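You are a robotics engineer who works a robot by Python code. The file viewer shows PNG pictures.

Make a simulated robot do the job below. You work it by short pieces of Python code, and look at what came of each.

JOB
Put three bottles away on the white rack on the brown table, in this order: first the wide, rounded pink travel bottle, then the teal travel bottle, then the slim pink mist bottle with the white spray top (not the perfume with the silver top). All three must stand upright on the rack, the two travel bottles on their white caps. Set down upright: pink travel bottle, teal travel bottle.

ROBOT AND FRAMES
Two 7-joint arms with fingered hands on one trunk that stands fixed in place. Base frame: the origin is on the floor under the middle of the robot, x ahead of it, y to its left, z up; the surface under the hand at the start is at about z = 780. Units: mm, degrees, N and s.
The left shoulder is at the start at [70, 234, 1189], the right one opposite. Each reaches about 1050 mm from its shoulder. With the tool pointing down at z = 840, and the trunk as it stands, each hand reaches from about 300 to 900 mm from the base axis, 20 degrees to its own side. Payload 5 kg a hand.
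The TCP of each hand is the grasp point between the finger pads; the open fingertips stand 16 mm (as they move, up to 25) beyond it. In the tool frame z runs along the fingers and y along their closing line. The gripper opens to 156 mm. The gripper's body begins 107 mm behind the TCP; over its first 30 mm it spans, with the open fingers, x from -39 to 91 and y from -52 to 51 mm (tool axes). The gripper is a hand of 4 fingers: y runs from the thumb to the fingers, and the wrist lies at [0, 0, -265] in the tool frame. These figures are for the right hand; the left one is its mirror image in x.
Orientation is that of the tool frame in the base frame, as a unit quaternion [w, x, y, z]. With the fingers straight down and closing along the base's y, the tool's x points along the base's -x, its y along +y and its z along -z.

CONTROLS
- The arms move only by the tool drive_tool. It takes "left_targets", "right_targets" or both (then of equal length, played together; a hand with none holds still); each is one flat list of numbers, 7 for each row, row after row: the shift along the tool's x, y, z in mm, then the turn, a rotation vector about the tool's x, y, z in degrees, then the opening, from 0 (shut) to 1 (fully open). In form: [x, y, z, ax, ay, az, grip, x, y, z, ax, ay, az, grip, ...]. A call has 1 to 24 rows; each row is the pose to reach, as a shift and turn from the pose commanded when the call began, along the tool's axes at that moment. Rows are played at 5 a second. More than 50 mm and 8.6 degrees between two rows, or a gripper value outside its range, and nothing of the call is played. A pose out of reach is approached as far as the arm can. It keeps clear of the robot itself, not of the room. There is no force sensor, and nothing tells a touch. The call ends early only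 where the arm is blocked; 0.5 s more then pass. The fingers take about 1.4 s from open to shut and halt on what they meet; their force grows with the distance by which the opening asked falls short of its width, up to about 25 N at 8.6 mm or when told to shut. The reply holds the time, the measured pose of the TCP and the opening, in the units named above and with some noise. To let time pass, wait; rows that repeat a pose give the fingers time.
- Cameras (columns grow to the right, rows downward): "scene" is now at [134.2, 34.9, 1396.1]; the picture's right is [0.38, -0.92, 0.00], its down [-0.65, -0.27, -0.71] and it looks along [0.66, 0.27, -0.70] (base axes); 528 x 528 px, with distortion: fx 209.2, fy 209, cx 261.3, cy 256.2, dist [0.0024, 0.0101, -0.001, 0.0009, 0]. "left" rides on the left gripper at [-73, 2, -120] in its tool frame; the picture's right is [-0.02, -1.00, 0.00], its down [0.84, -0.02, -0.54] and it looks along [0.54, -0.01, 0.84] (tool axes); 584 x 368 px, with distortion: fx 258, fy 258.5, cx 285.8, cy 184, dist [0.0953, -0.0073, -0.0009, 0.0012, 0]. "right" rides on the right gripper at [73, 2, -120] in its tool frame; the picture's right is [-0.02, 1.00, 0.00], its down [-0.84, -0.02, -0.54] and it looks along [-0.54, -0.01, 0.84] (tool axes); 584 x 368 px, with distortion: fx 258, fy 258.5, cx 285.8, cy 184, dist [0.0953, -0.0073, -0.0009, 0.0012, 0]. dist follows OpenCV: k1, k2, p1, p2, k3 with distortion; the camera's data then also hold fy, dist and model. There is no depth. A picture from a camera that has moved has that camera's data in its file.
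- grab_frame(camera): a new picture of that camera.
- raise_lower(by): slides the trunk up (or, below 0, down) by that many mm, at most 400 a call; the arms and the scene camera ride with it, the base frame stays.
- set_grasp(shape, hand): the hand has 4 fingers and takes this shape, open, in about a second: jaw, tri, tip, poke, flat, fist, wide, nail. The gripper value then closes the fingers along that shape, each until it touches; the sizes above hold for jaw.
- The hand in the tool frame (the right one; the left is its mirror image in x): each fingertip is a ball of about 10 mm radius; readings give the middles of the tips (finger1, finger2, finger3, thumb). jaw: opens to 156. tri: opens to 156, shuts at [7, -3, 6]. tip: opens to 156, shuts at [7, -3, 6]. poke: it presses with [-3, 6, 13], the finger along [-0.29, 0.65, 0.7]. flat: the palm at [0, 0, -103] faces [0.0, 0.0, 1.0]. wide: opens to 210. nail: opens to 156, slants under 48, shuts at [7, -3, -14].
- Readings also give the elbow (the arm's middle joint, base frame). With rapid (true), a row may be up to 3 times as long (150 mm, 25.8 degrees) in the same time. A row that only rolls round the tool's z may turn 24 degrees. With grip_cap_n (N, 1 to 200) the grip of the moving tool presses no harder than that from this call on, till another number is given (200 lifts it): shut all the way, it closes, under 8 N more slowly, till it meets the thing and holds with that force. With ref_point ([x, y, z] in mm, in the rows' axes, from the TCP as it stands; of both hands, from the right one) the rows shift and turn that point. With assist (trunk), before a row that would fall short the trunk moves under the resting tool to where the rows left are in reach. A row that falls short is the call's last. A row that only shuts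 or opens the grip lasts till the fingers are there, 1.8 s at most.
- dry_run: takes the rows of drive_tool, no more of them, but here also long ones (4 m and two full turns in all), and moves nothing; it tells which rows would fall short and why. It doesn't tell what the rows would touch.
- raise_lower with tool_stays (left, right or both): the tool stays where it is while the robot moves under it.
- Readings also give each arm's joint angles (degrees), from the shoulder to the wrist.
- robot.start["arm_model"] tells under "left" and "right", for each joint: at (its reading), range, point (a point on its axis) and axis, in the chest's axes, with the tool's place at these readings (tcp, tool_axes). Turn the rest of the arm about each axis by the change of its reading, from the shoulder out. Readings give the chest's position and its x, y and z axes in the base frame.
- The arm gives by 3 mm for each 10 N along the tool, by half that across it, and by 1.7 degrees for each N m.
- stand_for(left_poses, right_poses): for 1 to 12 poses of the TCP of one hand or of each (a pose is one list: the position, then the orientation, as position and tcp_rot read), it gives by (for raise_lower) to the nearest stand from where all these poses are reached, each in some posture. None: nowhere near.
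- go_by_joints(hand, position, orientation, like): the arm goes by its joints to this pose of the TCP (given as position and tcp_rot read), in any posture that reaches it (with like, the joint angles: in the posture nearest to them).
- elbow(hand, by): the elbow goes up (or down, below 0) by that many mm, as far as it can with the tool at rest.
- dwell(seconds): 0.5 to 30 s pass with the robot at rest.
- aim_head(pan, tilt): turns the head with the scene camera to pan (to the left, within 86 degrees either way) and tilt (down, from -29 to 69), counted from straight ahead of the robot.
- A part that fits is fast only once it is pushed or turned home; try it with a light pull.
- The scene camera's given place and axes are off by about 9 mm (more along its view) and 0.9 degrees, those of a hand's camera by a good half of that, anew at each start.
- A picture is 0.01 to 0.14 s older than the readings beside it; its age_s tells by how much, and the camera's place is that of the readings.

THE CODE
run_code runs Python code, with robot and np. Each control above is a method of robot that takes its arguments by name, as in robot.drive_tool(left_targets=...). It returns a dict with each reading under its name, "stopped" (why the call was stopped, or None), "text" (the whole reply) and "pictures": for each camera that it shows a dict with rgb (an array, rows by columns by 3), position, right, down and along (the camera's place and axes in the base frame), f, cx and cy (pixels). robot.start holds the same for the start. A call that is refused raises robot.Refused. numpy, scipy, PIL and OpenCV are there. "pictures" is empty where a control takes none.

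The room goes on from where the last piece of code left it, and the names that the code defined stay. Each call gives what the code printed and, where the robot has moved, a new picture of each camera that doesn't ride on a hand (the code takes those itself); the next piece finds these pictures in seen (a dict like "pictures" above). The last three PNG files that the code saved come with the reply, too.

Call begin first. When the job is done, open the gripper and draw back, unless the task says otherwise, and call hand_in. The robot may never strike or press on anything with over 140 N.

Request:
begin()

```text
The code runs in /workdir/runs/start0.
t: 0.0
left_position: [446.1, 575.0, 1088.9]
left_tcp_rot: [0.0, 0.0, 1.0, 0.0]
left_grip_width: 156.0
left_shape: jaw
left_fingertips: [[-22.1, 88.2, 6.0], [21.8, 88.5, 5.3], [22.6, -88.6, 5.6], [-22.1, -88.2, 6.2]]
left_joint angles: [31.1, 115.7, -29.0, 95.1, -67.8, 92.5, -97.4]
left_elbow: [23.2, 555.9, 1323.6]
right_position: [614.4, 48.8, 1051.1]
right_tcp_rot: [-0.001, 0.001, 1.0, 0.0]
right_grip_width: 156.1
right_shape: jaw
right_fingertips: [[22.5, 87.3, 6.1], [-21.5, 87.3, 6.8], [-22.0, -87.2, 6.0], [21.8, -86.8, 5.7]]
right_joint angles: [79.6, 14.7, -62.4, 93.6, 80.6, -115.2, -15.7]
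right_elbow: [414.6, -294.5, 1141.3]
trunk travel left (down, up): [-575.0, 365.0]
chest position: [0.5, 0.6, 1189.4]
chest axes: [[1.0, 0.0004, -0.0001], [-0.0004, 1.0, -0.0002], [0.0001, 0.0002, 1.0]]
head pan, tilt: [22.3, 44.5]
at 0 s; pictures: scene
```

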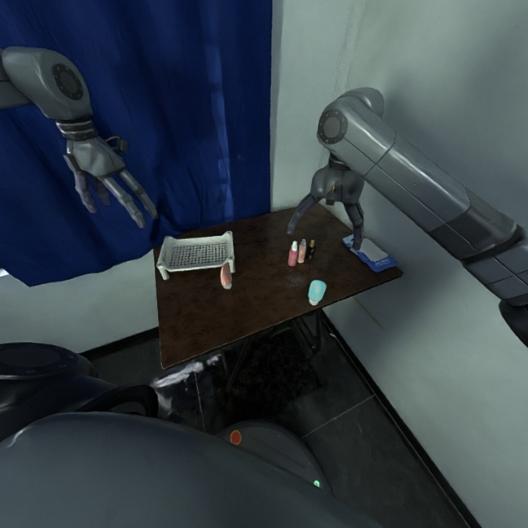

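```python
import numpy as np, cv2, json
from PIL import Image
print(robot.start.keys())
print(json.dumps(robot.start['arm_model'],default=str))
def save(p,name,scale=1,crop=None):
    im=p['rgb'] if isinstance(p,dict) else p
    if crop: im=im[crop[1]:crop[3],crop[0]:crop[2]]
    im=cv2.resize(np.ascontiguousarray(im),None,fx=scale,fy=scale,interpolation=cv2.INTER_CUBIC)
    Image.fromarray(im).save(name)
r=robot.grab_frame(camera='scene'); S0=r['pictures']['scene']
print({k:v for k,v in S0.items() if k!='rgb'})
save(S0,'s.png',4,(140,180,420,380))
r=robot.grab_frame(camera='left'); L0=r['pictures']['left']; save(L0,'l.png',2)
r=robot.grab_frame(camera='right'); R0=r['pictures']['right']; save(R0,'r.png',2)
print({k:v for k,v in R0.items() if k!='rgb'})
print(r.keys())
```

```text
dict_keys(['stopped', 'text', 't', 'left_position', 'left_tcp_rot', 'left_grip_width', 'left_shape', 'left_fingertips', 'left_joint angles', 'left_elbow', 'right_position', 'right_tcp_rot', 'right_grip_width', 'right_shape', 'right_fingertips', 'right_joint angles', 'right_elbow', 'trunk travel left (down, up)', 'chest position', 'chest axes', 'head pan, tilt', 'pictures', 'arm_model'])
{"left": {"at": [31.06, 115.72, -28.99, 95.13, -67.82, 92.51, -97.4], "range": [[-66.0, 170.0], [-23.0, 147.0], [-147.0, 147.0], [2.0, 144.0], [-164.0, 164.0], [-115.0, 115.0], [-172.0, 172.0]], "point": [[69.8, 156.7, 0.1], [69.8, 233.3, 0.1], [46.2, 328.3, 39.4], [23.1, 556.8, 133.4], [152.6, 604.3, 151.7], [446.1, 574.1, 164.3], [446.1, 574.1, 109.3]], "axis": [[0.0, -1.0, -0.0002], [0.8565, -0.0001, 0.5161], [0.224, -0.9008, -0.372], [-0.0085, 0.3799, -0.925], [-0.9907, -0.129, -0.0439], [-0.1291, 0.9916, 0.0003], [-0.0001, -0.0003, 1.0]], "slides": [false, false, false, false, false, false, false], "tcp":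 [446.1, 574.1, -100.3], "tool_axes": [[-1.0, -0.0003, -0.0001], [-0.0003, 1.0, 0.0003], [0.0001, 0.0003, -1.0]]}, "right": {"at": [79.59, 14.74, -62.39, 93.62, 80.57, -115.17, -15.72], "range": [[-66.0, 170.0], [-23.0, 147.0], [-147.0, 147.0], [2.0, 144.0], [-164.0, 164.0], [-115.0, 115.0], [-172.0, 172.0]], "point": [[69.8, -157.3, 0.1], [69.8, -233.9, 0.0], [170.1, -260.7, -18.4], [414.1, -295.2, -47.7], [479.0, -183.9, 5.0], [614.7, 48.1, 127.2], [614.7, 48.1, 72.2]], "axis": [[0.0, -1.0, -0.0002], [-0.1806, 0.0002, -0.9836], [0.9512, -0.2545, -0.1747], [0.044, -0.4484, 0.8928], [0.2448, 0.8712, 0.4255], [0.9627, -0.2706, 0.0002], [0.0003, 0.0002, -1.0]], "slides": [false, false, false, false, false, false, false], "tcp": [614.7, 48.1, -137.4], "tool_axes": [[-1.0, -0.0003, -0.0003], [-0.0003, 1.0, 0.0002], [0.0003, 0.0002, -1.0]]}}
{'position': array([ 134.2,   34.9, 1396.1]), 'right': array([ 3.803e-01, -9.249e-01,  2.000e-04]), 'down': array([-0.6483, -0.2667, -0.7132]), 'along': array([ 0.6596,  0.2711, -0.701 ]), 'f': 209.2, 'cx': 261.3, 'cy': 256.2, 'fy': 209.0, 'dist': array([ 0.0024,  0.0101, -0.001 ,  0.0009,  0.    ]), 'model': 'radial', 'age_s': 0.019}
{'position': array([ 541.6,   50.7, 1171.4]), 'right': array([2.280e-02, 9.997e-01, 2.000e-04]), 'down': array([ 0.838 , -0.0193,  0.5453]), 'along': array([ 0.5451, -0.0123, -0.8383]), 'f': 258.0, 'cx': 285.8, 'cy': 184.0, 'fy': 258.5, 'dist': array([ 0.0953, -0.0073, -0.0009,  0.0012,  0.    ]), 'model': 'radial', 'age_s': 0.033}
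dict_keys(['stopped', 'text', 'taken', 'pictures'])
at 0 s; pictures: s.png, l.png, r.png
```

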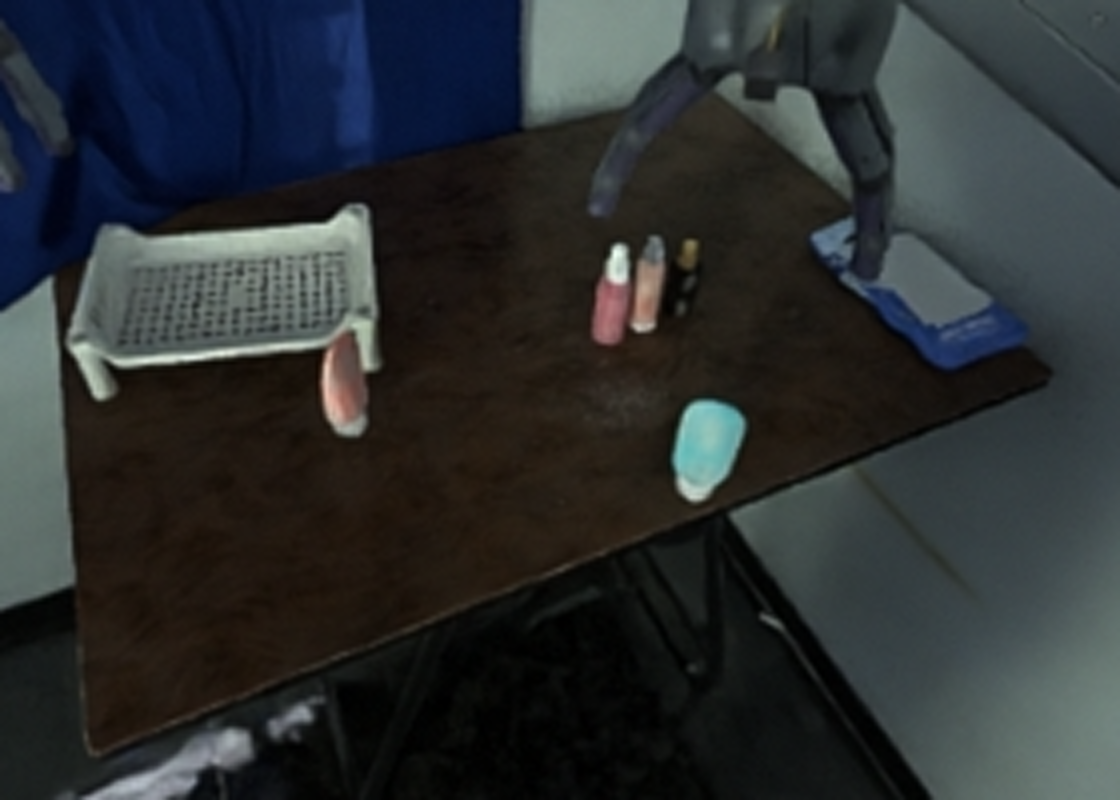

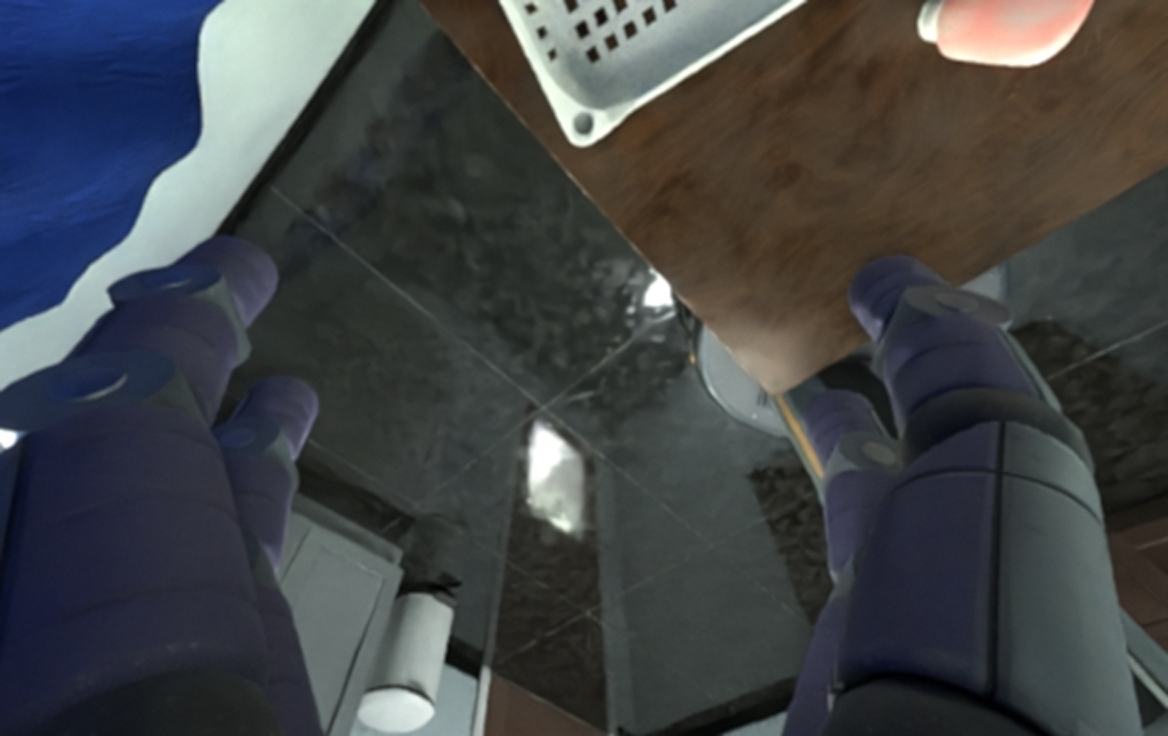

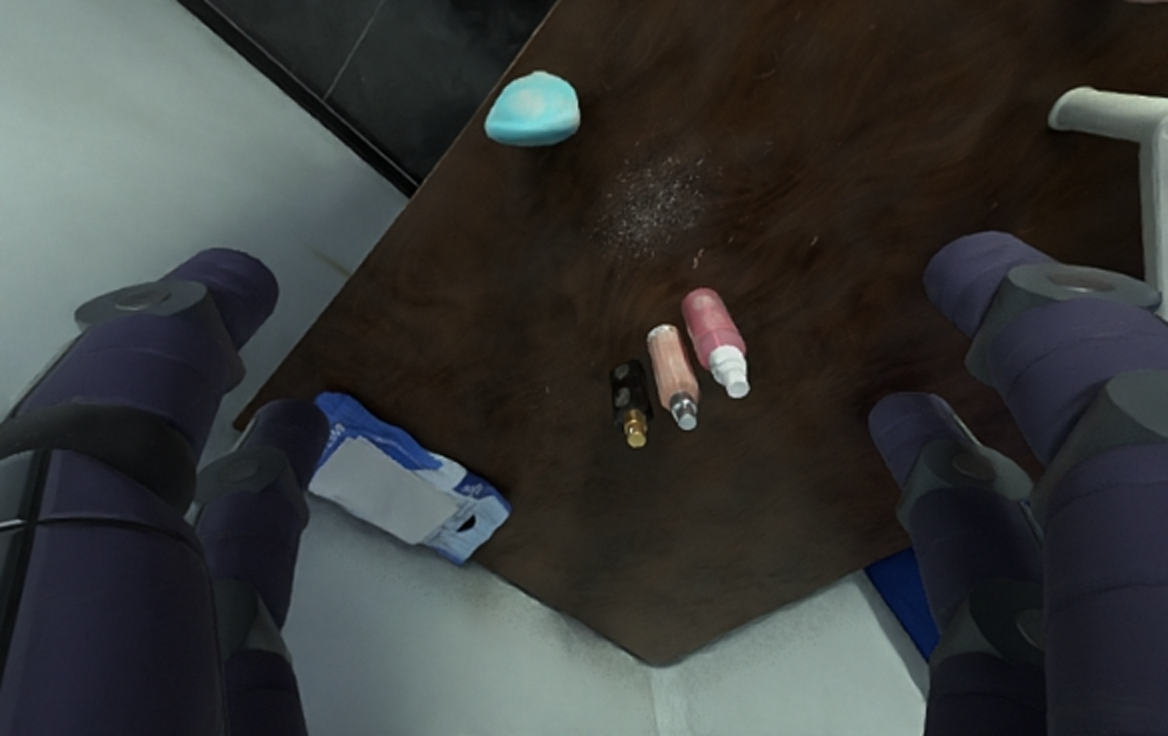

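```python
from scipy.spatial.transform import Rotation as Rot
def K(p): return np.array([[p['f'],0,p['cx']],[0,p.get('fy',p['f']),p['cy']],[0,0,1.]])
def Rc(p): return np.array([p['right'],p['down'],p['along']]).T
def ray(p,u,v):
    n=cv2.undistortPoints(np.array([[[u,v]]],float),K(p),np.array(p['dist'],float),None,None,None).ravel()
    d=Rc(p)@np.array([n[0],n[1],1]); return np.array(p['position'],float),d/np.linalg.norm(d)
def onz(p,u,v,z):
    o,d=ray(p,u,v); return o+d*(z-o[2])/d[2]
def proj(p,X):
    X=np.atleast_2d(np.array(X,float)); c=(X-p['position'])@Rc(p)
    uv,_=cv2.projectPoints(c,np.zeros(3),np.zeros(3),K(p),np.array(p['dist'],float)); return uv.reshape(-1,2)
def tri(*obs):
    A=np.zeros((3,3));b=np.zeros(3);rs=[]
    for p,u,v in obs:
        o,d=ray(p,u,v);M=np.eye(3)-np.outer(d,d);A+=M;b+=M@o;rs.append((o,M))
    X=np.linalg.solve(A,b); return X.round(1),[round(float(np.linalg.norm(M@(X-o))),1) for o,M in rs]
np.set_printoptions(suppress=True,precision=3,linewidth=150)
def s(u,v): return (S0,140+(u+.5)/4-.5,180+(v+.5)/4-.5)
def h(p,u,v): return (p,(u+.5)/2-.5,(v+.5)/2-.5)
print('mist top',tri(s(620,247),h(R0,738,388)))
print('perf top',tri(s(655,240),h(R0,686,422)))
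print('blk top',tri(s(690,243),h(R0,637,438)))
print('teal top',tri(s(715,408),h(R0,530,130)))
print('table corner far',tri(s(715,95),h(R0,660,667)))
print('table corner right',tri(s(1052,376),h(R0,234,427)))
print('table corner near',tri(s(93,755),h(L0,780,395)))
print('rack corner',tri(s(78,335),h(L0,583,124)))
print('rack leg',tri(s(370,368),h(R0,1062,108)))
for n,uv in dict(pink=(350,430),teal=(693,492),mist=(607,337),perf=(643,326),blk=(678,312),leg1=(104,392),leg2=(370,366)).items(): print(n,onz(*s(*uv),780))
for uv in [(78,335),(360,315),(356,212),(112,232)]: print(onz(*s(*uv),860))
```

```text
mist top (array([744.7, 153. , 881.8]), [5.6, 5.6])
perf top (array([792.6, 127.8, 859.9]), [4.6, 4.6])
blk top (array([832.9,  96.3, 832.7]), [3.3, 3.3])
teal top (array([586.6,  26.9, 875.2]), [0.9, 0.9])
table corner far (array([ 805.8,   92.6, 1025.9]), [8.0, 8.0])
table corner right (array([ 861.3, -281.8,  762.2]), [6.9, 6.9])
table corner near (array([211.5, 355.7, 776.4]), [1.5, 1.5])
rack corner (array([469.9, 566.4, 855.9]), [0.4, 0.4])
rack leg (array([602.8, 357.9, 772.9]), [8.3, 8.3])
pink [517.181 327.281 780.   ]
teal [570.981  23.438 780.   ]
mist [719.176 143.677 780.   ]
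perf [748.165 113.994 780.   ]
blk [781.872  85.515 780.   ]
leg1 [467.563 565.486 780.   ]
leg2 [593.175 347.124 780.   ]
[467.649 562.113 860.   ]
[584.614 343.943 860.   ]
[715.804 419.868 860.   ]
[593.722 630.725 860.   ]
at 0 s; pictures: none, as the robot has not moved
```

```python
for n,o in dict(far=h(R0,660,667),faredge=h(R0,865,568),right=h(R0,234,427),near=h(L0,780,395),le=h(L0,420,0),sfar=s(715,95),se=s(525,128),se2=s(190,210),sl=s(55,272),sr=s(1052,376),sn=s(93,755),mist=h(R0,703,305),perf=h(R0,662,335),blk=h(R0,627,372),leg=h(R0,1070,108)).items(): print(n,onz(*o,778))
def pose(hand):
    r=robot.dwell(seconds=0.5); return r
st=robot.start
print(st['text'])
```

```text
far [1293.61   155.307  778.   ]
faredge [1079.028  375.74   778.   ]
right [ 856.076 -276.147  778.   ]
near [213.973 355.728 778.   ]
le [525.915 674.77  778.   ]
sfar [1233.463  137.547  778.   ]
se [1051.9    356.514  778.   ]
se2 [732.611 663.753 778.   ]
sl [584.707 733.056 778.   ]
sr [ 834.192 -268.249  778.   ]
sn [210.197 355.974 778.   ]
mist [736.771 155.719 778.   ]
perf [764.542 123.853 778.   ]
blk [802.361  94.905 778.   ]
leg [606.126 368.454 778.   ]
t: 0.0
left_position: [446.1, 575.0, 1088.9]
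left_tcp_rot: [0.0, 0.0, 1.0, 0.0]
left_grip_width: 156.0
left_shape: jaw
left_fingertips: [[-22.1, 88.2, 6.0], [21.8, 88.5, 5.3], [22.6, -88.6, 5.6], [-22.1, -88.2, 6.2]]
left_joint angles: [31.1, 115.7, -29.0, 95.1, -67.8, 92.5, -97.4]
left_elbow: [23.2, 555.9, 1323.6]
right_position: [614.4, 48.8, 1051.1]
right_tcp_rot: [-0.001, 0.001, 1.0, 0.0]
right_grip_width: 156.1
right_shape: jaw
right_fingertips: [[22.5, 87.3, 6.1], [-21.5, 87.3, 6.8], [-22.0, -87.2, 6.0], [21.8, -86.8, 5.7]]
right_joint angles: [79.6, 14.7, -62.4, 93.6, 80.6, -115.2, -15.7]
right_elbow: [414.6, -294.5, 1141.3]
trunk travel left (down, up): [-575.0, 365.0]
chest position: [0.5, 0.6, 1189.4]
chest axes: [[1.0, 0.0004, -0.0001], [-0.0004, 1.0, -0.0002], [0.0001, 0.0002, 1.0]]
head pan, tilt: [22.3, 44.5]
at 0 s; pictures: none, as the robot has not moved
```

```python
state=dict(robot.start); grip={'left':1.0,'right':1.0}
def upd(r):
    for k,v in r.items():
        if k not in('pictures',): state[k]=v
    if r.get('stopped'): print('STOPPED',r['stopped'])
    return r
def q2R(q): return Rot.from_quat([q[1],q[2],q[3],q[0]])
def R2q(R):
    q=R.as_quat(); return [float(q[3]),float(q[0]),float(q[1]),float(q[2])]
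def cur(hand): return np.array(state[hand+'_position'],float),q2R(state[hand+'_tcp_rot'])
cmd={hd:cur(hd) for hd in('left','right')}
def down(yaw):
    # tool z down, tool x at base azimuth yaw
    a=np.radians(yaw); x=np.array([np.cos(a),np.sin(a),0]); z=np.array([0,0,-1.]); return Rot.from_matrix(np.array([x,np.cross(z,x),z]).T)
def mkrows(hand,p,R,g=None,step=30,astep=7,start=None):
    p0,R0_=start or cmd[hand]; p=np.array(p,float)
    d=R0_.inv().apply(p-p0); rv=(R0_.inv()*R).as_rotvec(degrees=True)
    n=max(1,int(np.ceil(max(np.linalg.norm(d)/step,np.linalg.norm(rv)/astep))))
    return d,rv,n
def move(hand,p=None,R=None,g=None,step=30,astep=7,hold=0,**kw):
    p0,R0_=cmd[hand]
    p=p0 if p is None else np.array(p,float); R=R0_ if R is None else R
    if g is not None: grip[hand]=g
    d,rv,n=mkrows(hand,p,R,step=step,astep=astep)
    way=[(p0+(p-p0)*i/n, R0_*Rot.from_rotvec(rv*i/n,degrees=True)) for i in range(1,n+1)]+[(p,R)]*hold
    while way:
        ch,way=way[:24],way[24:]
        pc,Rc_=cmd[hand]; rows=[]
        for pp,RR in ch: rows+=list(Rc_.inv().apply(pp-pc))+list((Rc_.inv()*RR).as_rotvec(degrees=True))+[grip[hand]]
        r=upd(robot.drive_tool(**{hand+'_targets':[float(x) for x in rows]},**kw))
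        cmd[hand]=ch[-1]
        pm,Rm=cur(hand); e=np.linalg.norm(pm-ch[-1][0]); ea=np.degrees((Rm.inv()*ch[-1][1]).magnitude())
        if r.get('stopped') or e>6 or ea>3:
            print('OFF',e,ea,r['text']); cmd[hand]=cur(hand); return r
    print(hand,'at',pm,'err',(pm-p).round(1),'ang',round(ea,2),'w',state[hand+'_grip_width'],'J',state[hand+'_joint angles'],'elb',state[hand+'_elbow'])
    return r
def dry(hand,p,R):
    d,rv,n=mkrows(hand,p,R)
    r=robot.dry_run(**{hand+'_targets':[float(x) for x in list(d)+list(rv)+[grip[hand]]]}); print(r['text']); return r
def pic(cam,name=None,scale=2,crop=None):
    p=robot.grab_frame(camera=cam)['pictures'][cam]
    if name: save(p,name,scale,crop)
    return p
print(down(180).as_matrix(), cmd['left'][1].as_matrix())
dry('left',[600,420,1089],down(180))
move('left',[600,420,1089],down(180))
L1=pic('left','l.png')
```

```text
[[-1.  0.  0.]
 [ 0.  1.  0.]
 [ 0.  0. -1.]] [[-1.  0.  0.]
 [ 0.  1.  0.]
 [ 0.  0. -1.]]
every row is in reach
left fingertips at the last pose, as now bent (base frame): [[622.0, 507.0, 1083.0], [578.0, 507.0, 1083.0], [578.0, 331.0, 1083.0], [622.0, 331.0, 1083.0]]
left at [ 601.7  417.1 1088.6] err [ 1.7 -2.9 -0.4] ang 0.28 w 156.0 J [-23.6, 127.5, 17.7, 84.9, -55.1, 84.0, -83.4] elb [186.1, 505.8, 1378.1]
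at 2 s; pictures: scene, l.png
```

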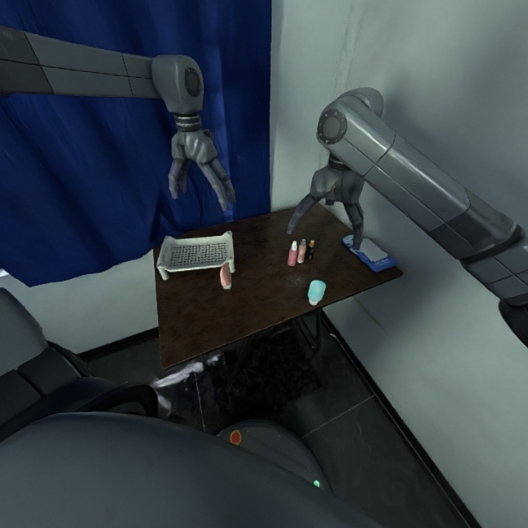

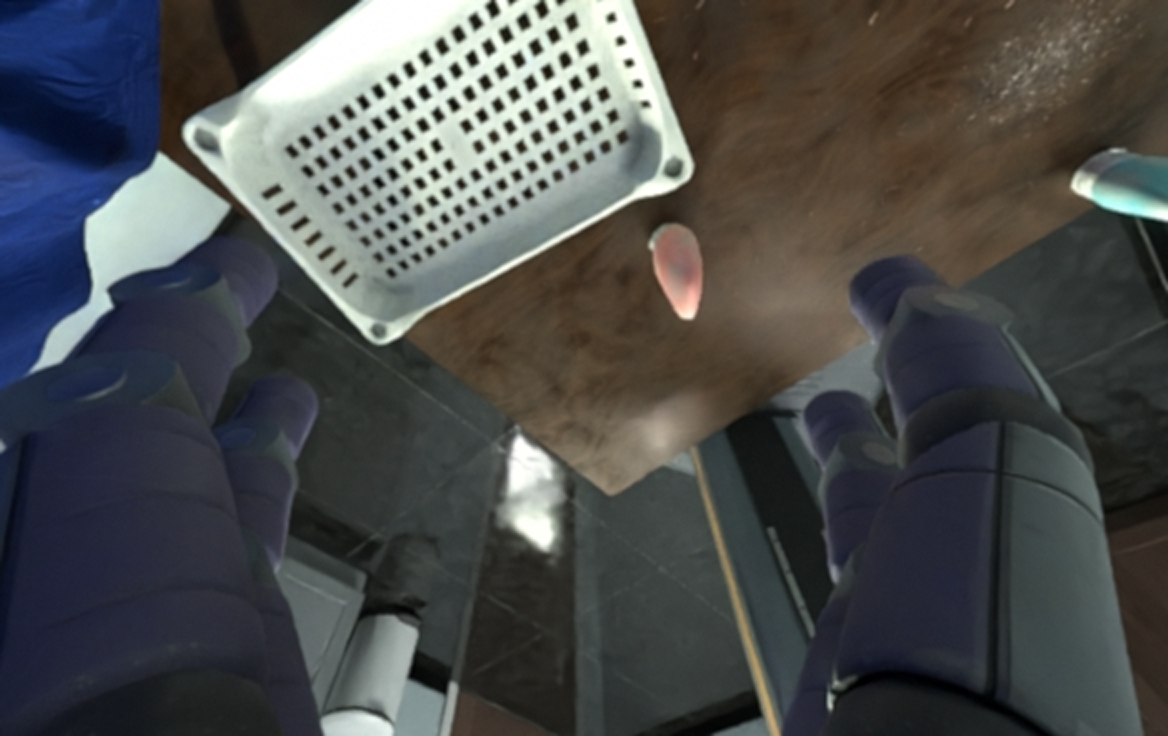

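```python
r=upd(robot.dwell(seconds=0.5)); print(cur('left')[0]); L1=pic('left','l1.png')
move('left',[690,460,1050],down(180),hold=2)
L2=pic('left','l2.png')
move('left',[610,330,1020],down(180),hold=2)
L3=pic('left','l3.png')
```

```text
[ 601.5  417.3 1088.4]
left at [ 690.2  458.  1050. ] err [ 0.2 -2.   0. ] ang 0.11 w 156.0 J [-42.7, 135.4, 22.1, 63.7, -47.9, 81.0, -94.1] elb [267.8, 469.0, 1360.0]
left at [ 610.3  329.6 1019.8] err [ 0.3 -0.4 -0.2] ang 0.11 w 156.0 J [-31.2, 133.4, 20.3, 91.7, -52.7, 73.3, -74.2] elb [227.9, 481.9, 1383.4]
at 6 s; pictures: scene, l1.png, l2.png, l3.png
```

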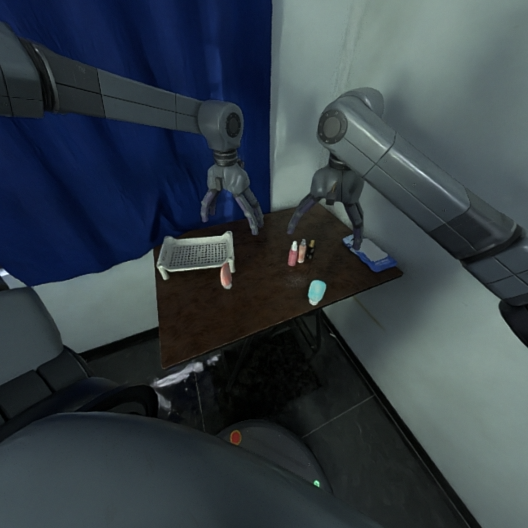

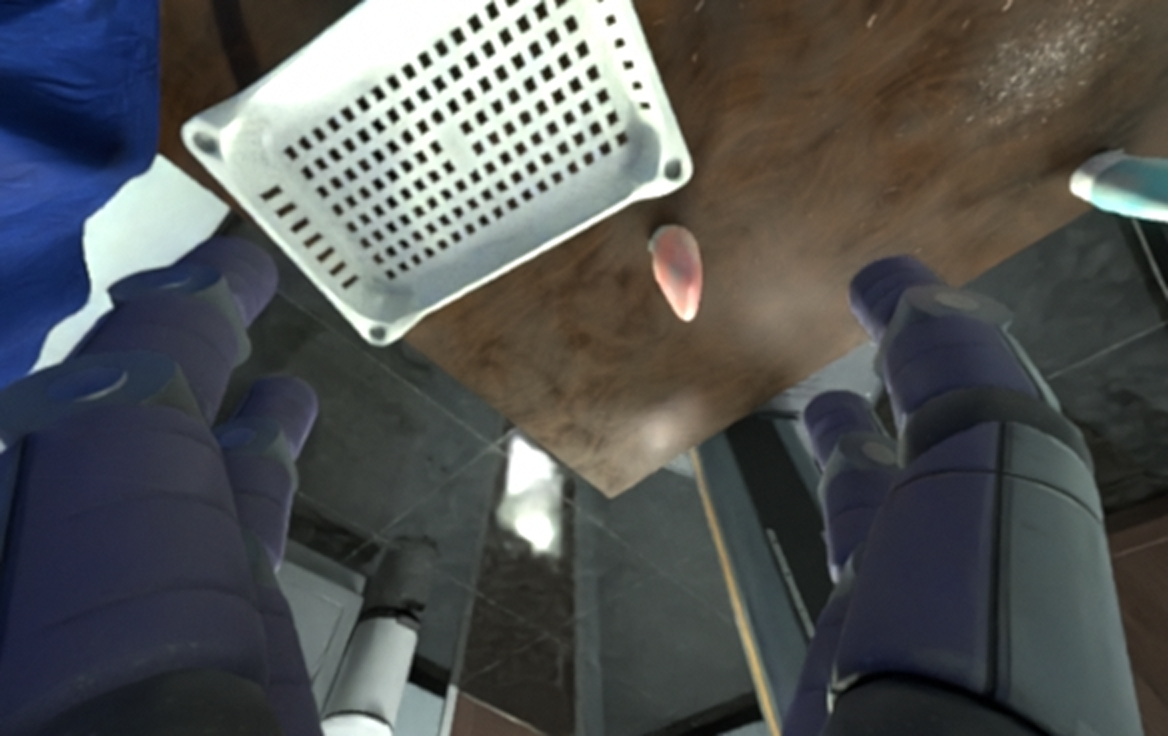

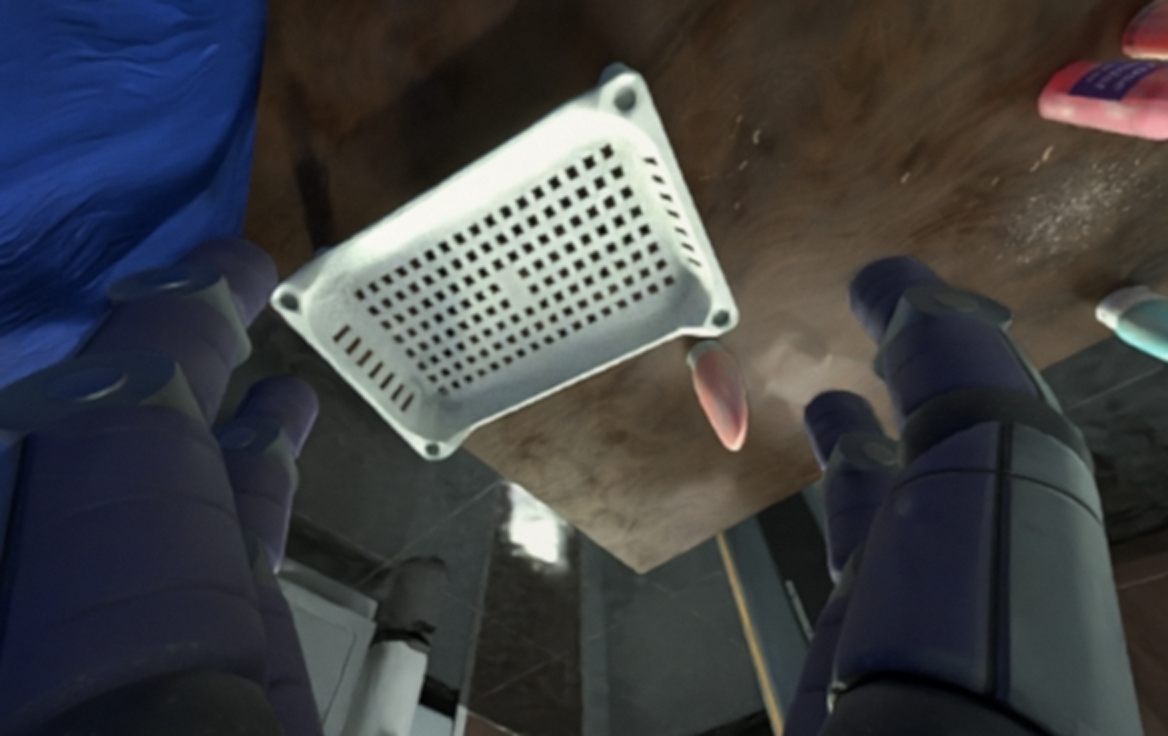

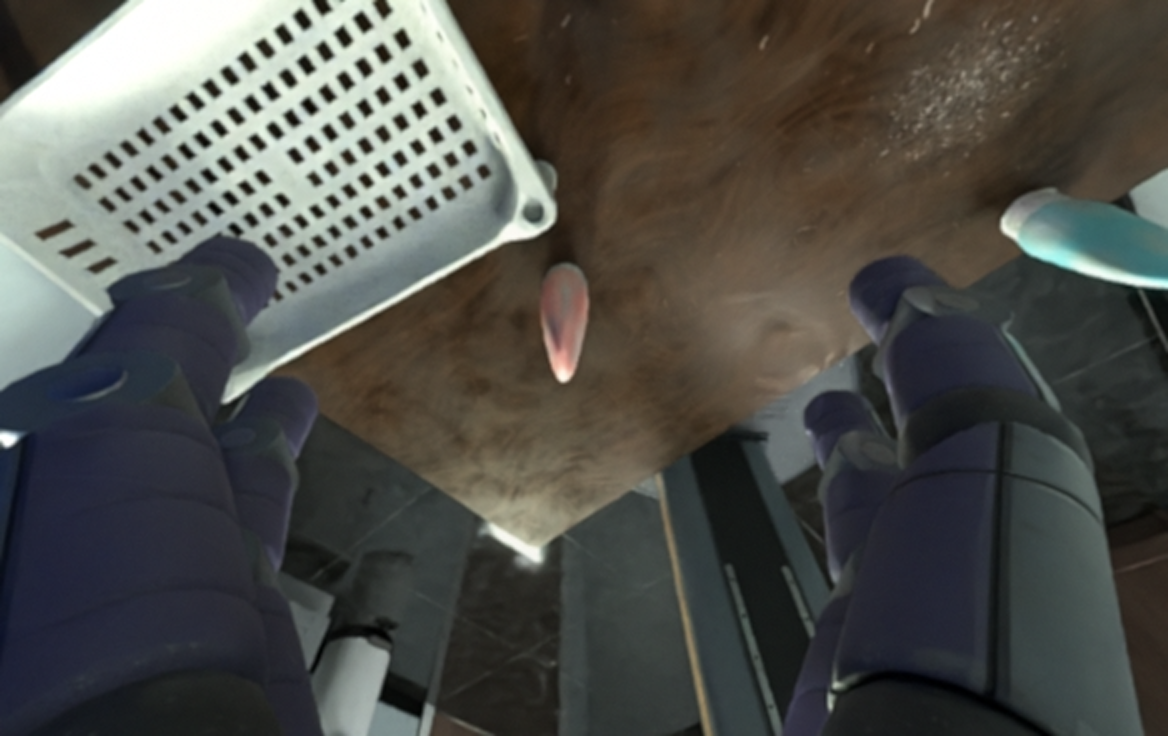

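```python
print('post NL',tri(h(L0,583,124),h(L1,378,332),h(L2,432,449)))
print('post NR',tri(h(L1,673,168),h(L2,721,317),h(L3,533,211)))
print('post FL',tri(h(L1,205,142),h(L2,289,301)))
print('post FR',onz(*h(L2,625,98),858))
print('hole FL',tri(h(L1,290,153),h(L2,360,295),h(L3,82,182)))
print('hole NR',tri(h(L1,622,138),h(L2,669,281),h(L3,484,171)))
print('hole NL',tri(h(L1,391,274),h(L2,444,391),h(L0,593,54)))
print('hole c1',tri(h(L1,466,128),h(L2,523,272),h(L3,296,156)))
print('hole c2',tri(h(L1,479,149),h(L2,533,288),h(L3,315,179)))
print('table corner',tri(h(L0,780,395),h(L1,612,497),h(L2,641,573)))
print('pink top far end',tri(h(L1,688,320),h(L2,736,449),h(L3,563,381)))
print('pink',onz(*h(L0,930,20),785))
save(L3,'a.png',6,(250,110,320,210)); save(L2,'b.png',6,(320,150,400,240)); save(L0,'c.png',6,(440,0,560,60))
```

```text
post NL (array([468.7, 567.6, 844.9]), [1.4, 0.5, 0.9])
post NR (array([597., 350., 843.]), [0.2, 0.8, 0.6])
post FL (array([601.8, 646.4, 846.2]), [0.2, 0.2])
post FR [730.978 430.721 858.   ]
hole FL (array([590.7, 615.3, 808.4]), [0.8, 0.7, 1.0])
hole NR (array([608.8, 382. , 807.4]), [0.1, 1.4, 1.3])
hole NL (array([503.2, 561.6, 810.2]), [0.5, 0.6, 1.0])
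hole c1 (array([612.1, 492. , 805.7]), [0.2, 0.7, 0.9])
hole c2 (array([599.3, 484.5, 805.5]), [0.7, 0.9, 1.2])
table corner (array([218.4, 360.9, 780.5]), [3.6, 0.2, 3.6])
pink top far end (array([502.1, 330.5, 874.7]), [0.8, 0.7, 0.5])
pink [519.181 342.888 785.   ]
at 6 s; pictures: a.png, b.png, c.png
```

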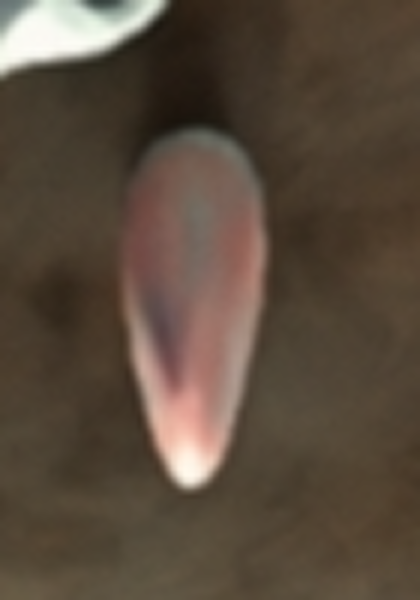

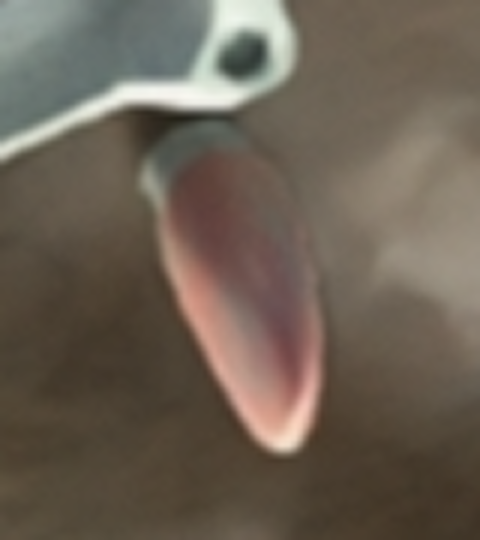

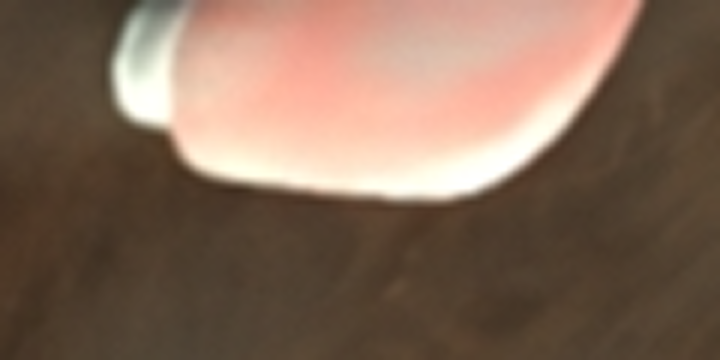

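```python
move('left',[520,420,1080],down(180))
dry('right',[480,25,1000],down(180))
dry('right',[660,100,1000],down(180))
move('right',[660,100,1010],down(180),hold=2)
R1=pic('right','r1.png')
move('right',[490,20,1000],down(180),hold=2)
R2=pic('right','r2.png')
```

```text
left at [ 520.2  419.8 1080.5] err [ 0.2 -0.2  0.5] ang 0.11 w 156.0 J [-4.0, 117.6, 6.2, 99.9, -62.6, 87.0, -78.3] elb [111.8, 544.1, 1353.5]
every row is in reach
right fingertips at the last pose, as now bent (base frame): [[459.0, 111.0, 994.0], [503.0, 111.0, 994.0], [503.0, -63.0, 994.0], [459.0, -63.0, 994.0]]
every row is in reach
right fingertips at the last pose, as now bent (base frame): [[638.0, 187.0, 995.0], [682.0, 187.0, 995.0], [683.0, 13.0, 995.0], [639.0, 13.0, 995.0]]
right at [ 659.2   98.4 1010.9] err [-0.8 -1.6  0.9] ang 0.16 w 156.1 J [88.1, 8.3, -76.4, 78.7, 85.5, -102.7, -20.4] elb [421.9, -253.0, 1185.9]
right at [491.6  19.4 999.7] err [ 1.6 -0.6 -0.3] ang 0.16 w 156.1 J [86.0, 31.8, -75.7, 121.1, 93.4, -102.2, -0.8] elb [386.7, -392.4, 1172.1]
at 12 s; pictures: scene, r1.png, r2.png
```

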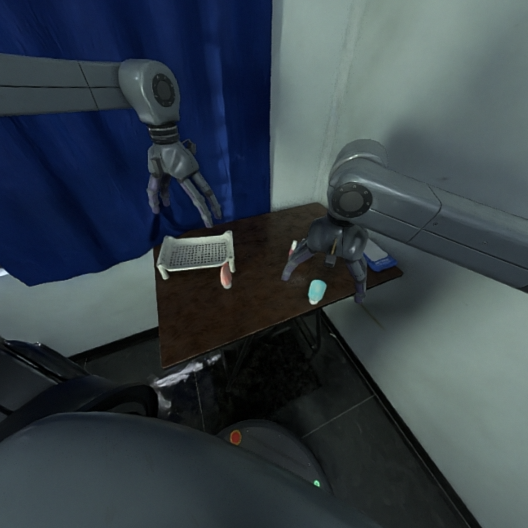

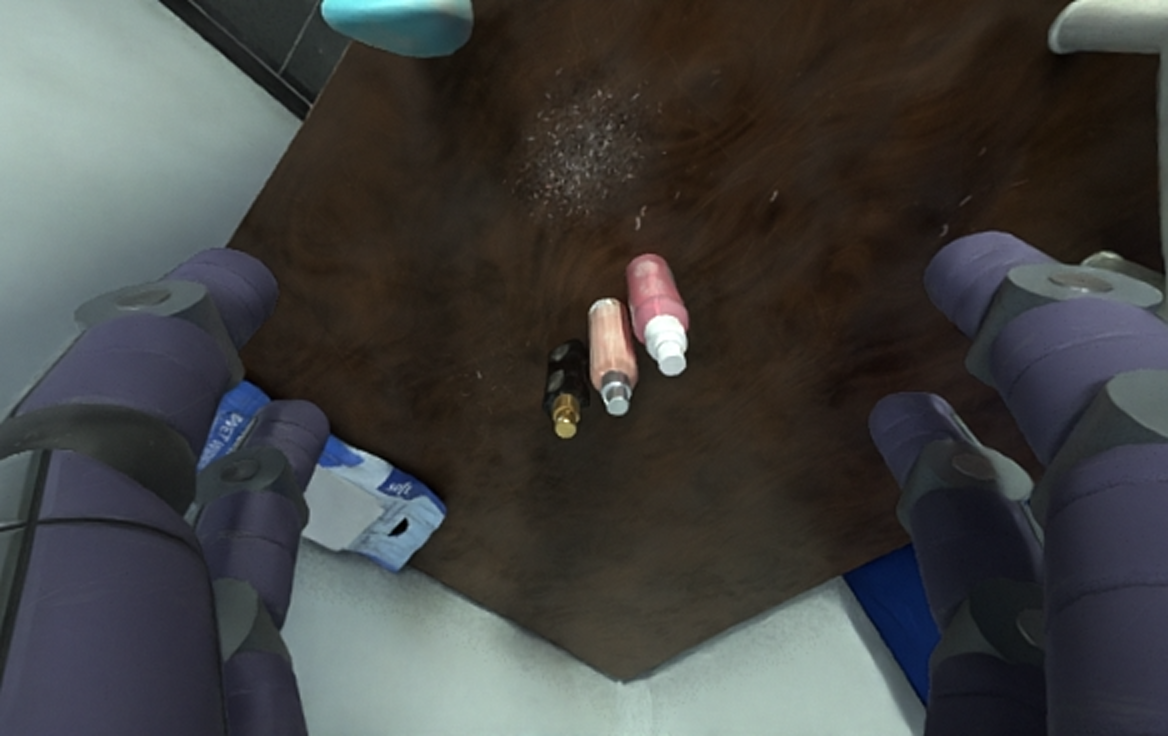

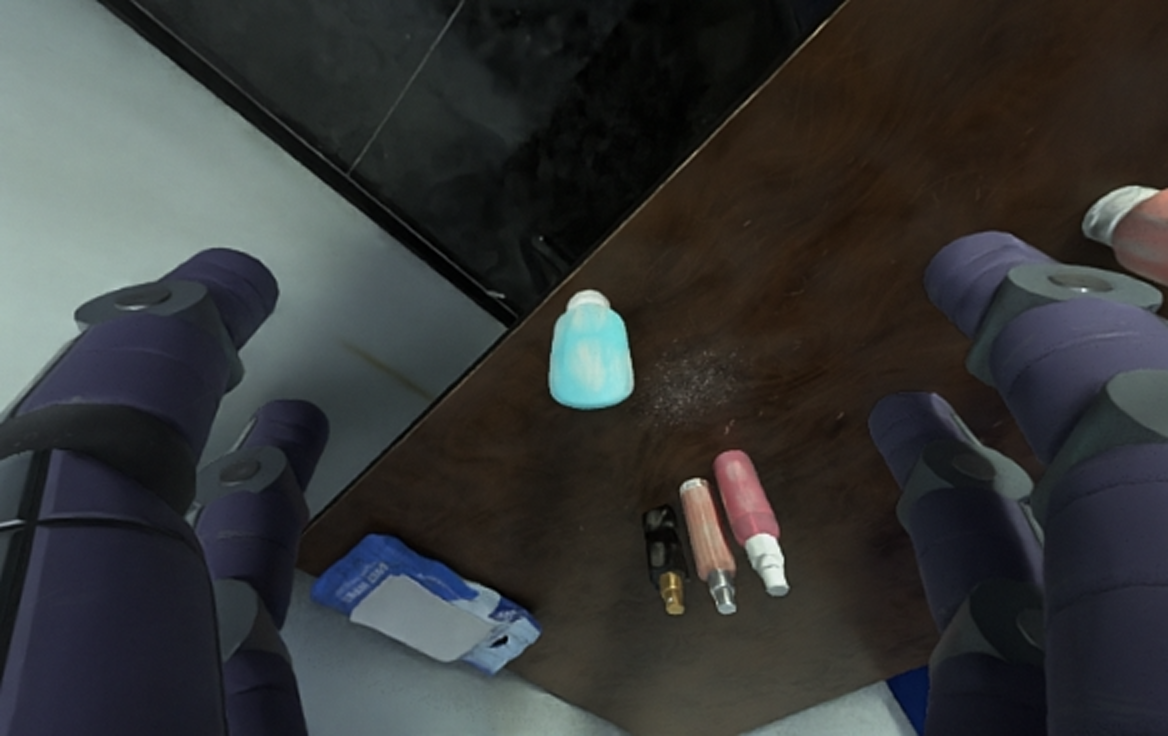

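```python
print('mist top',tri(h(R0,738,389),h(R1,672,364),h(R2,778,589)))
print('perf top',tri(h(R0,686,423),h(R1,617,406),h(R2,726,608)))
print('blk top',tri(h(R0,637,439),h(R1,566,429),h(R2,675,609)))
print('scratch',tri(h(R0,698,258),h(R1,641,218),h(R2,729,427)))
print('far corner',tri(h(R0,660,667),h(R1,622,684)))
for sh in ['tri','tip','jaw']:
    r=upd(robot.set_grasp(shape=sh,hand='left')); grip['left']=1
    print(sh,r['left_grip_width'],r['left_fingertips'])
    for g in [0.5,0.3,0.15]:
        move('left',g=g,hold=1); print('  ',g,state['left_grip_width'],state['left_fingertips'])
    pic('left',sh+'.png',1.5)
move('left',g=1)
```

```text
mist top (array([730.2, 148.6, 907.7]), [0.5, 1.3, 1.6])
perf top (array([762.8, 121.5, 900. ]), [0.5, 1.7, 1.8])
blk top (array([793.3,  91.9, 881.5]), [0.8, 1.2, 1.9])
scratch (array([690.3, 142.8, 792.3]), [0.6, 1.6, 2.2])
far corner (array([1204.1,  142.9,  824.8]), [0.0, 0.0])
tri 156.0 [[-22.1, 88.2, 6.0], [21.8, 88.5, 5.3], [22.6, -88.6, 5.6], [-22.1, -88.2, 6.2]]
left at [ 520.8  418.9 1079.2] err [ 0.8 -1.1 -0.8] ang 0.11 w 77.5 J [-4.0, 117.4, 6.6, 99.9, -62.7, 87.3, -78.1] elb [116.8, 545.3, 1348.4]
   0.5 77.5 [[-21.6, 48.0, 6.1], [21.6, 47.8, 5.6], [22.0, -47.8, 6.1], [-21.6, -48.6, 6.1]]
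left at [ 520.7  419.  1079.3] err [ 0.7 -1.  -0.7] ang 0.11 w 46.6 J [-4.0, 117.4, 6.5, 99.9, -62.7, 87.3, -78.1] elb [116.8, 545.3, 1348.4]
   0.3 46.6 [[-21.8, 32.3, 5.9], [22.4, 31.9, 6.3], [22.9, -32.3, 5.5], [-21.5, -31.8, 6.2]]
left at [ 520.7  419.  1079.3] err [ 0.7 -1.  -0.7] ang 0.11 w 23.9 J [-4.0, 117.4, 6.5, 99.9, -62.7, 87.3, -78.1] elb [116.8, 545.3, 1348.4]
   0.15 23.9 [[-21.8, 19.2, 6.1], [21.4, 19.3, 5.9], [21.9, -20.1, 5.4], [-22.2, -21.3, 5.6]]
tip 142.4 [[-21.8, 85.9, 6.9], [22.0, 85.9, 6.9], [22.6, -86.2, 7.3], [-21.4, -86.2, 7.0]]
left at [ 520.7  419.  1079.3] err [ 0.7 -1.  -0.7] ang 0.11 w 76.9 J [-4.0, 117.4, 6.5, 99.9, -62.7, 87.3, -78.1] elb [116.8, 545.3, 1348.4]
   0.5 76.9 [[-22.4, 47.8, 5.7], [21.5, 47.7, 6.3], [21.5, -47.6, 5.3], [-21.5, -47.9, 6.2]]
left at [ 520.7  418.9 1079.3] err [ 0.7 -1.1 -0.7] ang 0.11 w 46.5 J [-4.0, 117.4, 6.5, 99.9, -62.7, 87.3, -78.1] elb [116.8, 545.3, 1348.4]
   0.3 46.5 [[-21.7, 33.3, 5.9], [22.3, 32.9, 5.1], [22.3, -33.0, 5.8], [-21.7, -33.1, 6.9]]
left at [ 520.7  418.9 1079.3] err [ 0.7 -1.1 -0.7] ang 0.11 w 23.5 J [-4.0, 117.4, 6.5, 99.9, -62.7, 87.3, -78.1] elb [116.8, 545.3, 1348.4]
   0.15 23.5 [[-21.7, 20.9, 6.1], [21.5, 20.4, 5.8], [22.3, -20.4, 6.1], [-21.9, -21.6, 5.8]]
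jaw 144.4 [[-22.0, 86.7, 6.7], [21.9, 86.6, 6.6], [21.9, -87.2, 6.9], [-21.9, -86.1, 7.6]]
left at [ 520.7  419.  1079.3] err [ 0.7 -1.  -0.7] ang 0.11 w 77.9 J [-4.0, 117.4, 6.5, 99.9, -62.7, 87.3, -78.1] elb [116.8, 545.3, 1348.4]
   0.5 77.9 [[-21.8, 48.1, 5.9], [21.3, 49.0, 7.1], [22.2, -47.9, 5.8], [-22.2, -47.8, 6.9]]
left at [ 520.7  418.9 1079.3] err [ 0.7 -1.1 -0.7] ang 0.11 w 45.6 J [-4.0, 117.4, 6.5, 99.9, -62.7, 87.3, -78.1] elb [116.8, 545.3, 1348.4]
   0.3 45.6 [[-22.3, 31.8, 6.2], [21.6, 32.6, 5.6], [22.1, -32.9, 7.1], [-22.2, -33.0, 6.4]]
left at [ 520.7  419.  1079.3] err [ 0.7 -1.  -0.7] ang 0.11 w 23.7 J [-4.0, 117.4, 6.5, 99.9, -62.7, 87.3, -78.1] elb [116.8, 545.3, 1348.4]
   0.15 23.7 [[-21.8, 21.5, 5.7], [21.7, 20.2, 5.5], [21.8, -20.4, 6.7], [-21.4, -21.0, 6.0]]
left at [ 520.7  419.  1079.3] err [ 0.7 -1.  -0.7] ang 0.11 w 155.0 J [-4.0, 117.4, 6.5, 99.9, -62.7, 87.3, -78.1] elb [116.8, 545.3, 1348.4]
at 33 s; pictures: scene, tri.png, tip.png, jaw.png
```

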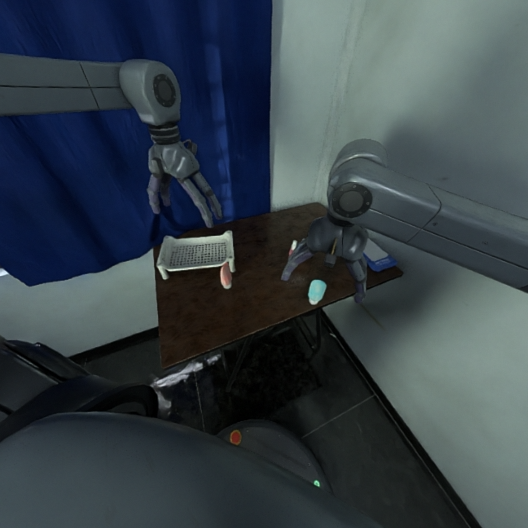

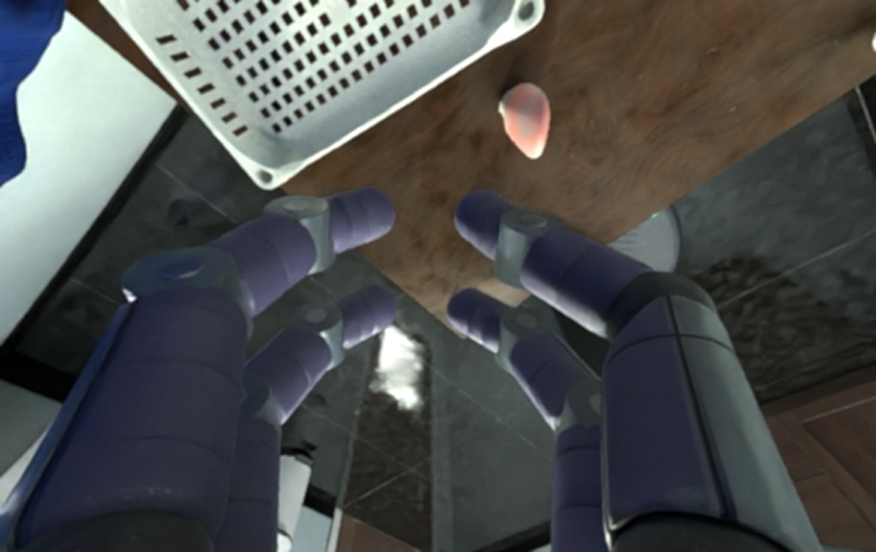

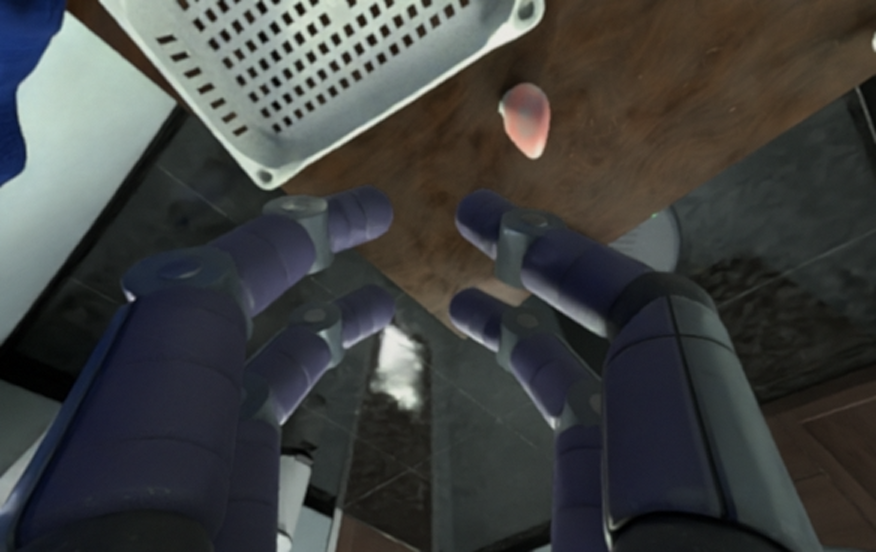

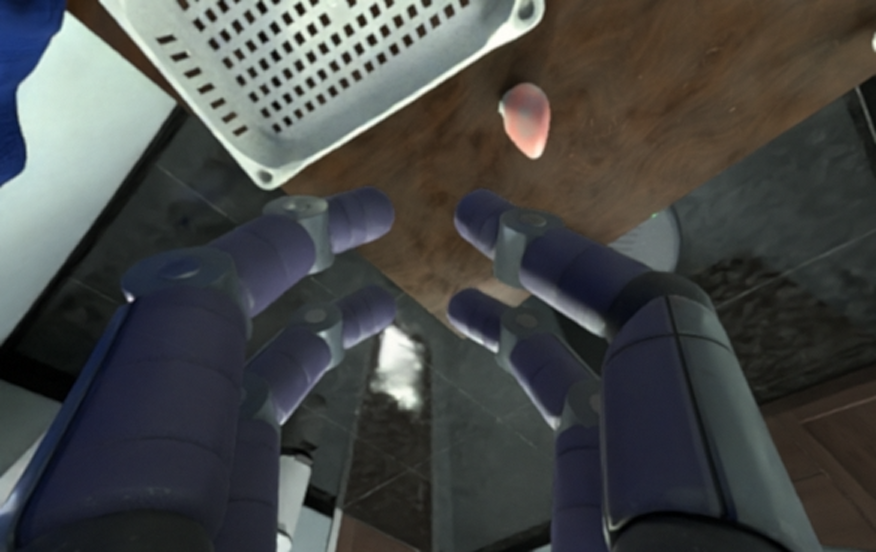

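```python
print('curtain',onz(*h(L2,265,5),778),onz(*h(L2,245,230),778),onz(*h(L1,160,5),778),onz(*h(L1,158,150),778))
views={'left':[L0,L1,L2,L3],'right':[R0,R1,R2]}
def dirv(yaw): a=np.radians(yaw); return np.array([np.cos(a),np.sin(a),0])
ims=[]
for yaw in [135,225,270,315,360]:
    p=np.array([570,440,1010])-70*dirv(yaw)
    move('left',p,down(yaw),hold=1); upd(robot.dwell(seconds=0.5))
    P=pic('left'); views['left'].append(P); ims.append(P['rgb'])
ims.append(np.zeros_like(ims[0]))
save(np.vstack([np.hstack(ims[i:i+2]) for i in (0,2,4)]),'m.png',1.2)
```

```text
curtain [760.826 642.283 778.   ] [625.131 700.484 778.   ] [667.326 685.181 778.   ] [580.314 724.727 778.   ]
left at [ 619.1  390.  1009.2] err [-0.4 -0.5 -0.8] ang 0.12 w 155.0 J [-34.1, 127.1, 22.7, 86.2, -57.9, 76.9, -124.4] elb [220.9, 506.2, 1353.5]
left at [ 619.2  488.7 1009.2] err [-0.3 -0.8 -0.8] ang 0.31 w 155.0 J [-28.3, 129.0, 7.4, 79.3, -50.2, 74.2, -48.6] elb [201.5, 506.3, 1372.3]
left at [ 569.9  509.  1010.4] err [-0.1 -1.   0.4] ang 0.29 w 155.0 J [-15.4, 129.1, -6.2, 87.6, -49.1, 71.2, -5.9] elb [161.5, 505.5, 1389.0]
left at [ 520.   488.2 1009.5] err [-0.5 -1.3 -0.5] ang 0.29 w 155.0 J [-4.7, 132.7, -16.4, 98.7, -47.4, 67.5, 40.3] elb [119.6, 500.8, 1416.9]
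left at [ 500.1  439.9 1009. ] err [ 0.1 -0.1 -1. ] ang 0.36 w 155.0 J [-0.9, 133.8, -16.1, 106.8, -48.8, 65.8, 91.6] elb [102.3, 493.0, 1426.2]
at 46 s; pictures: scene, m.png
```

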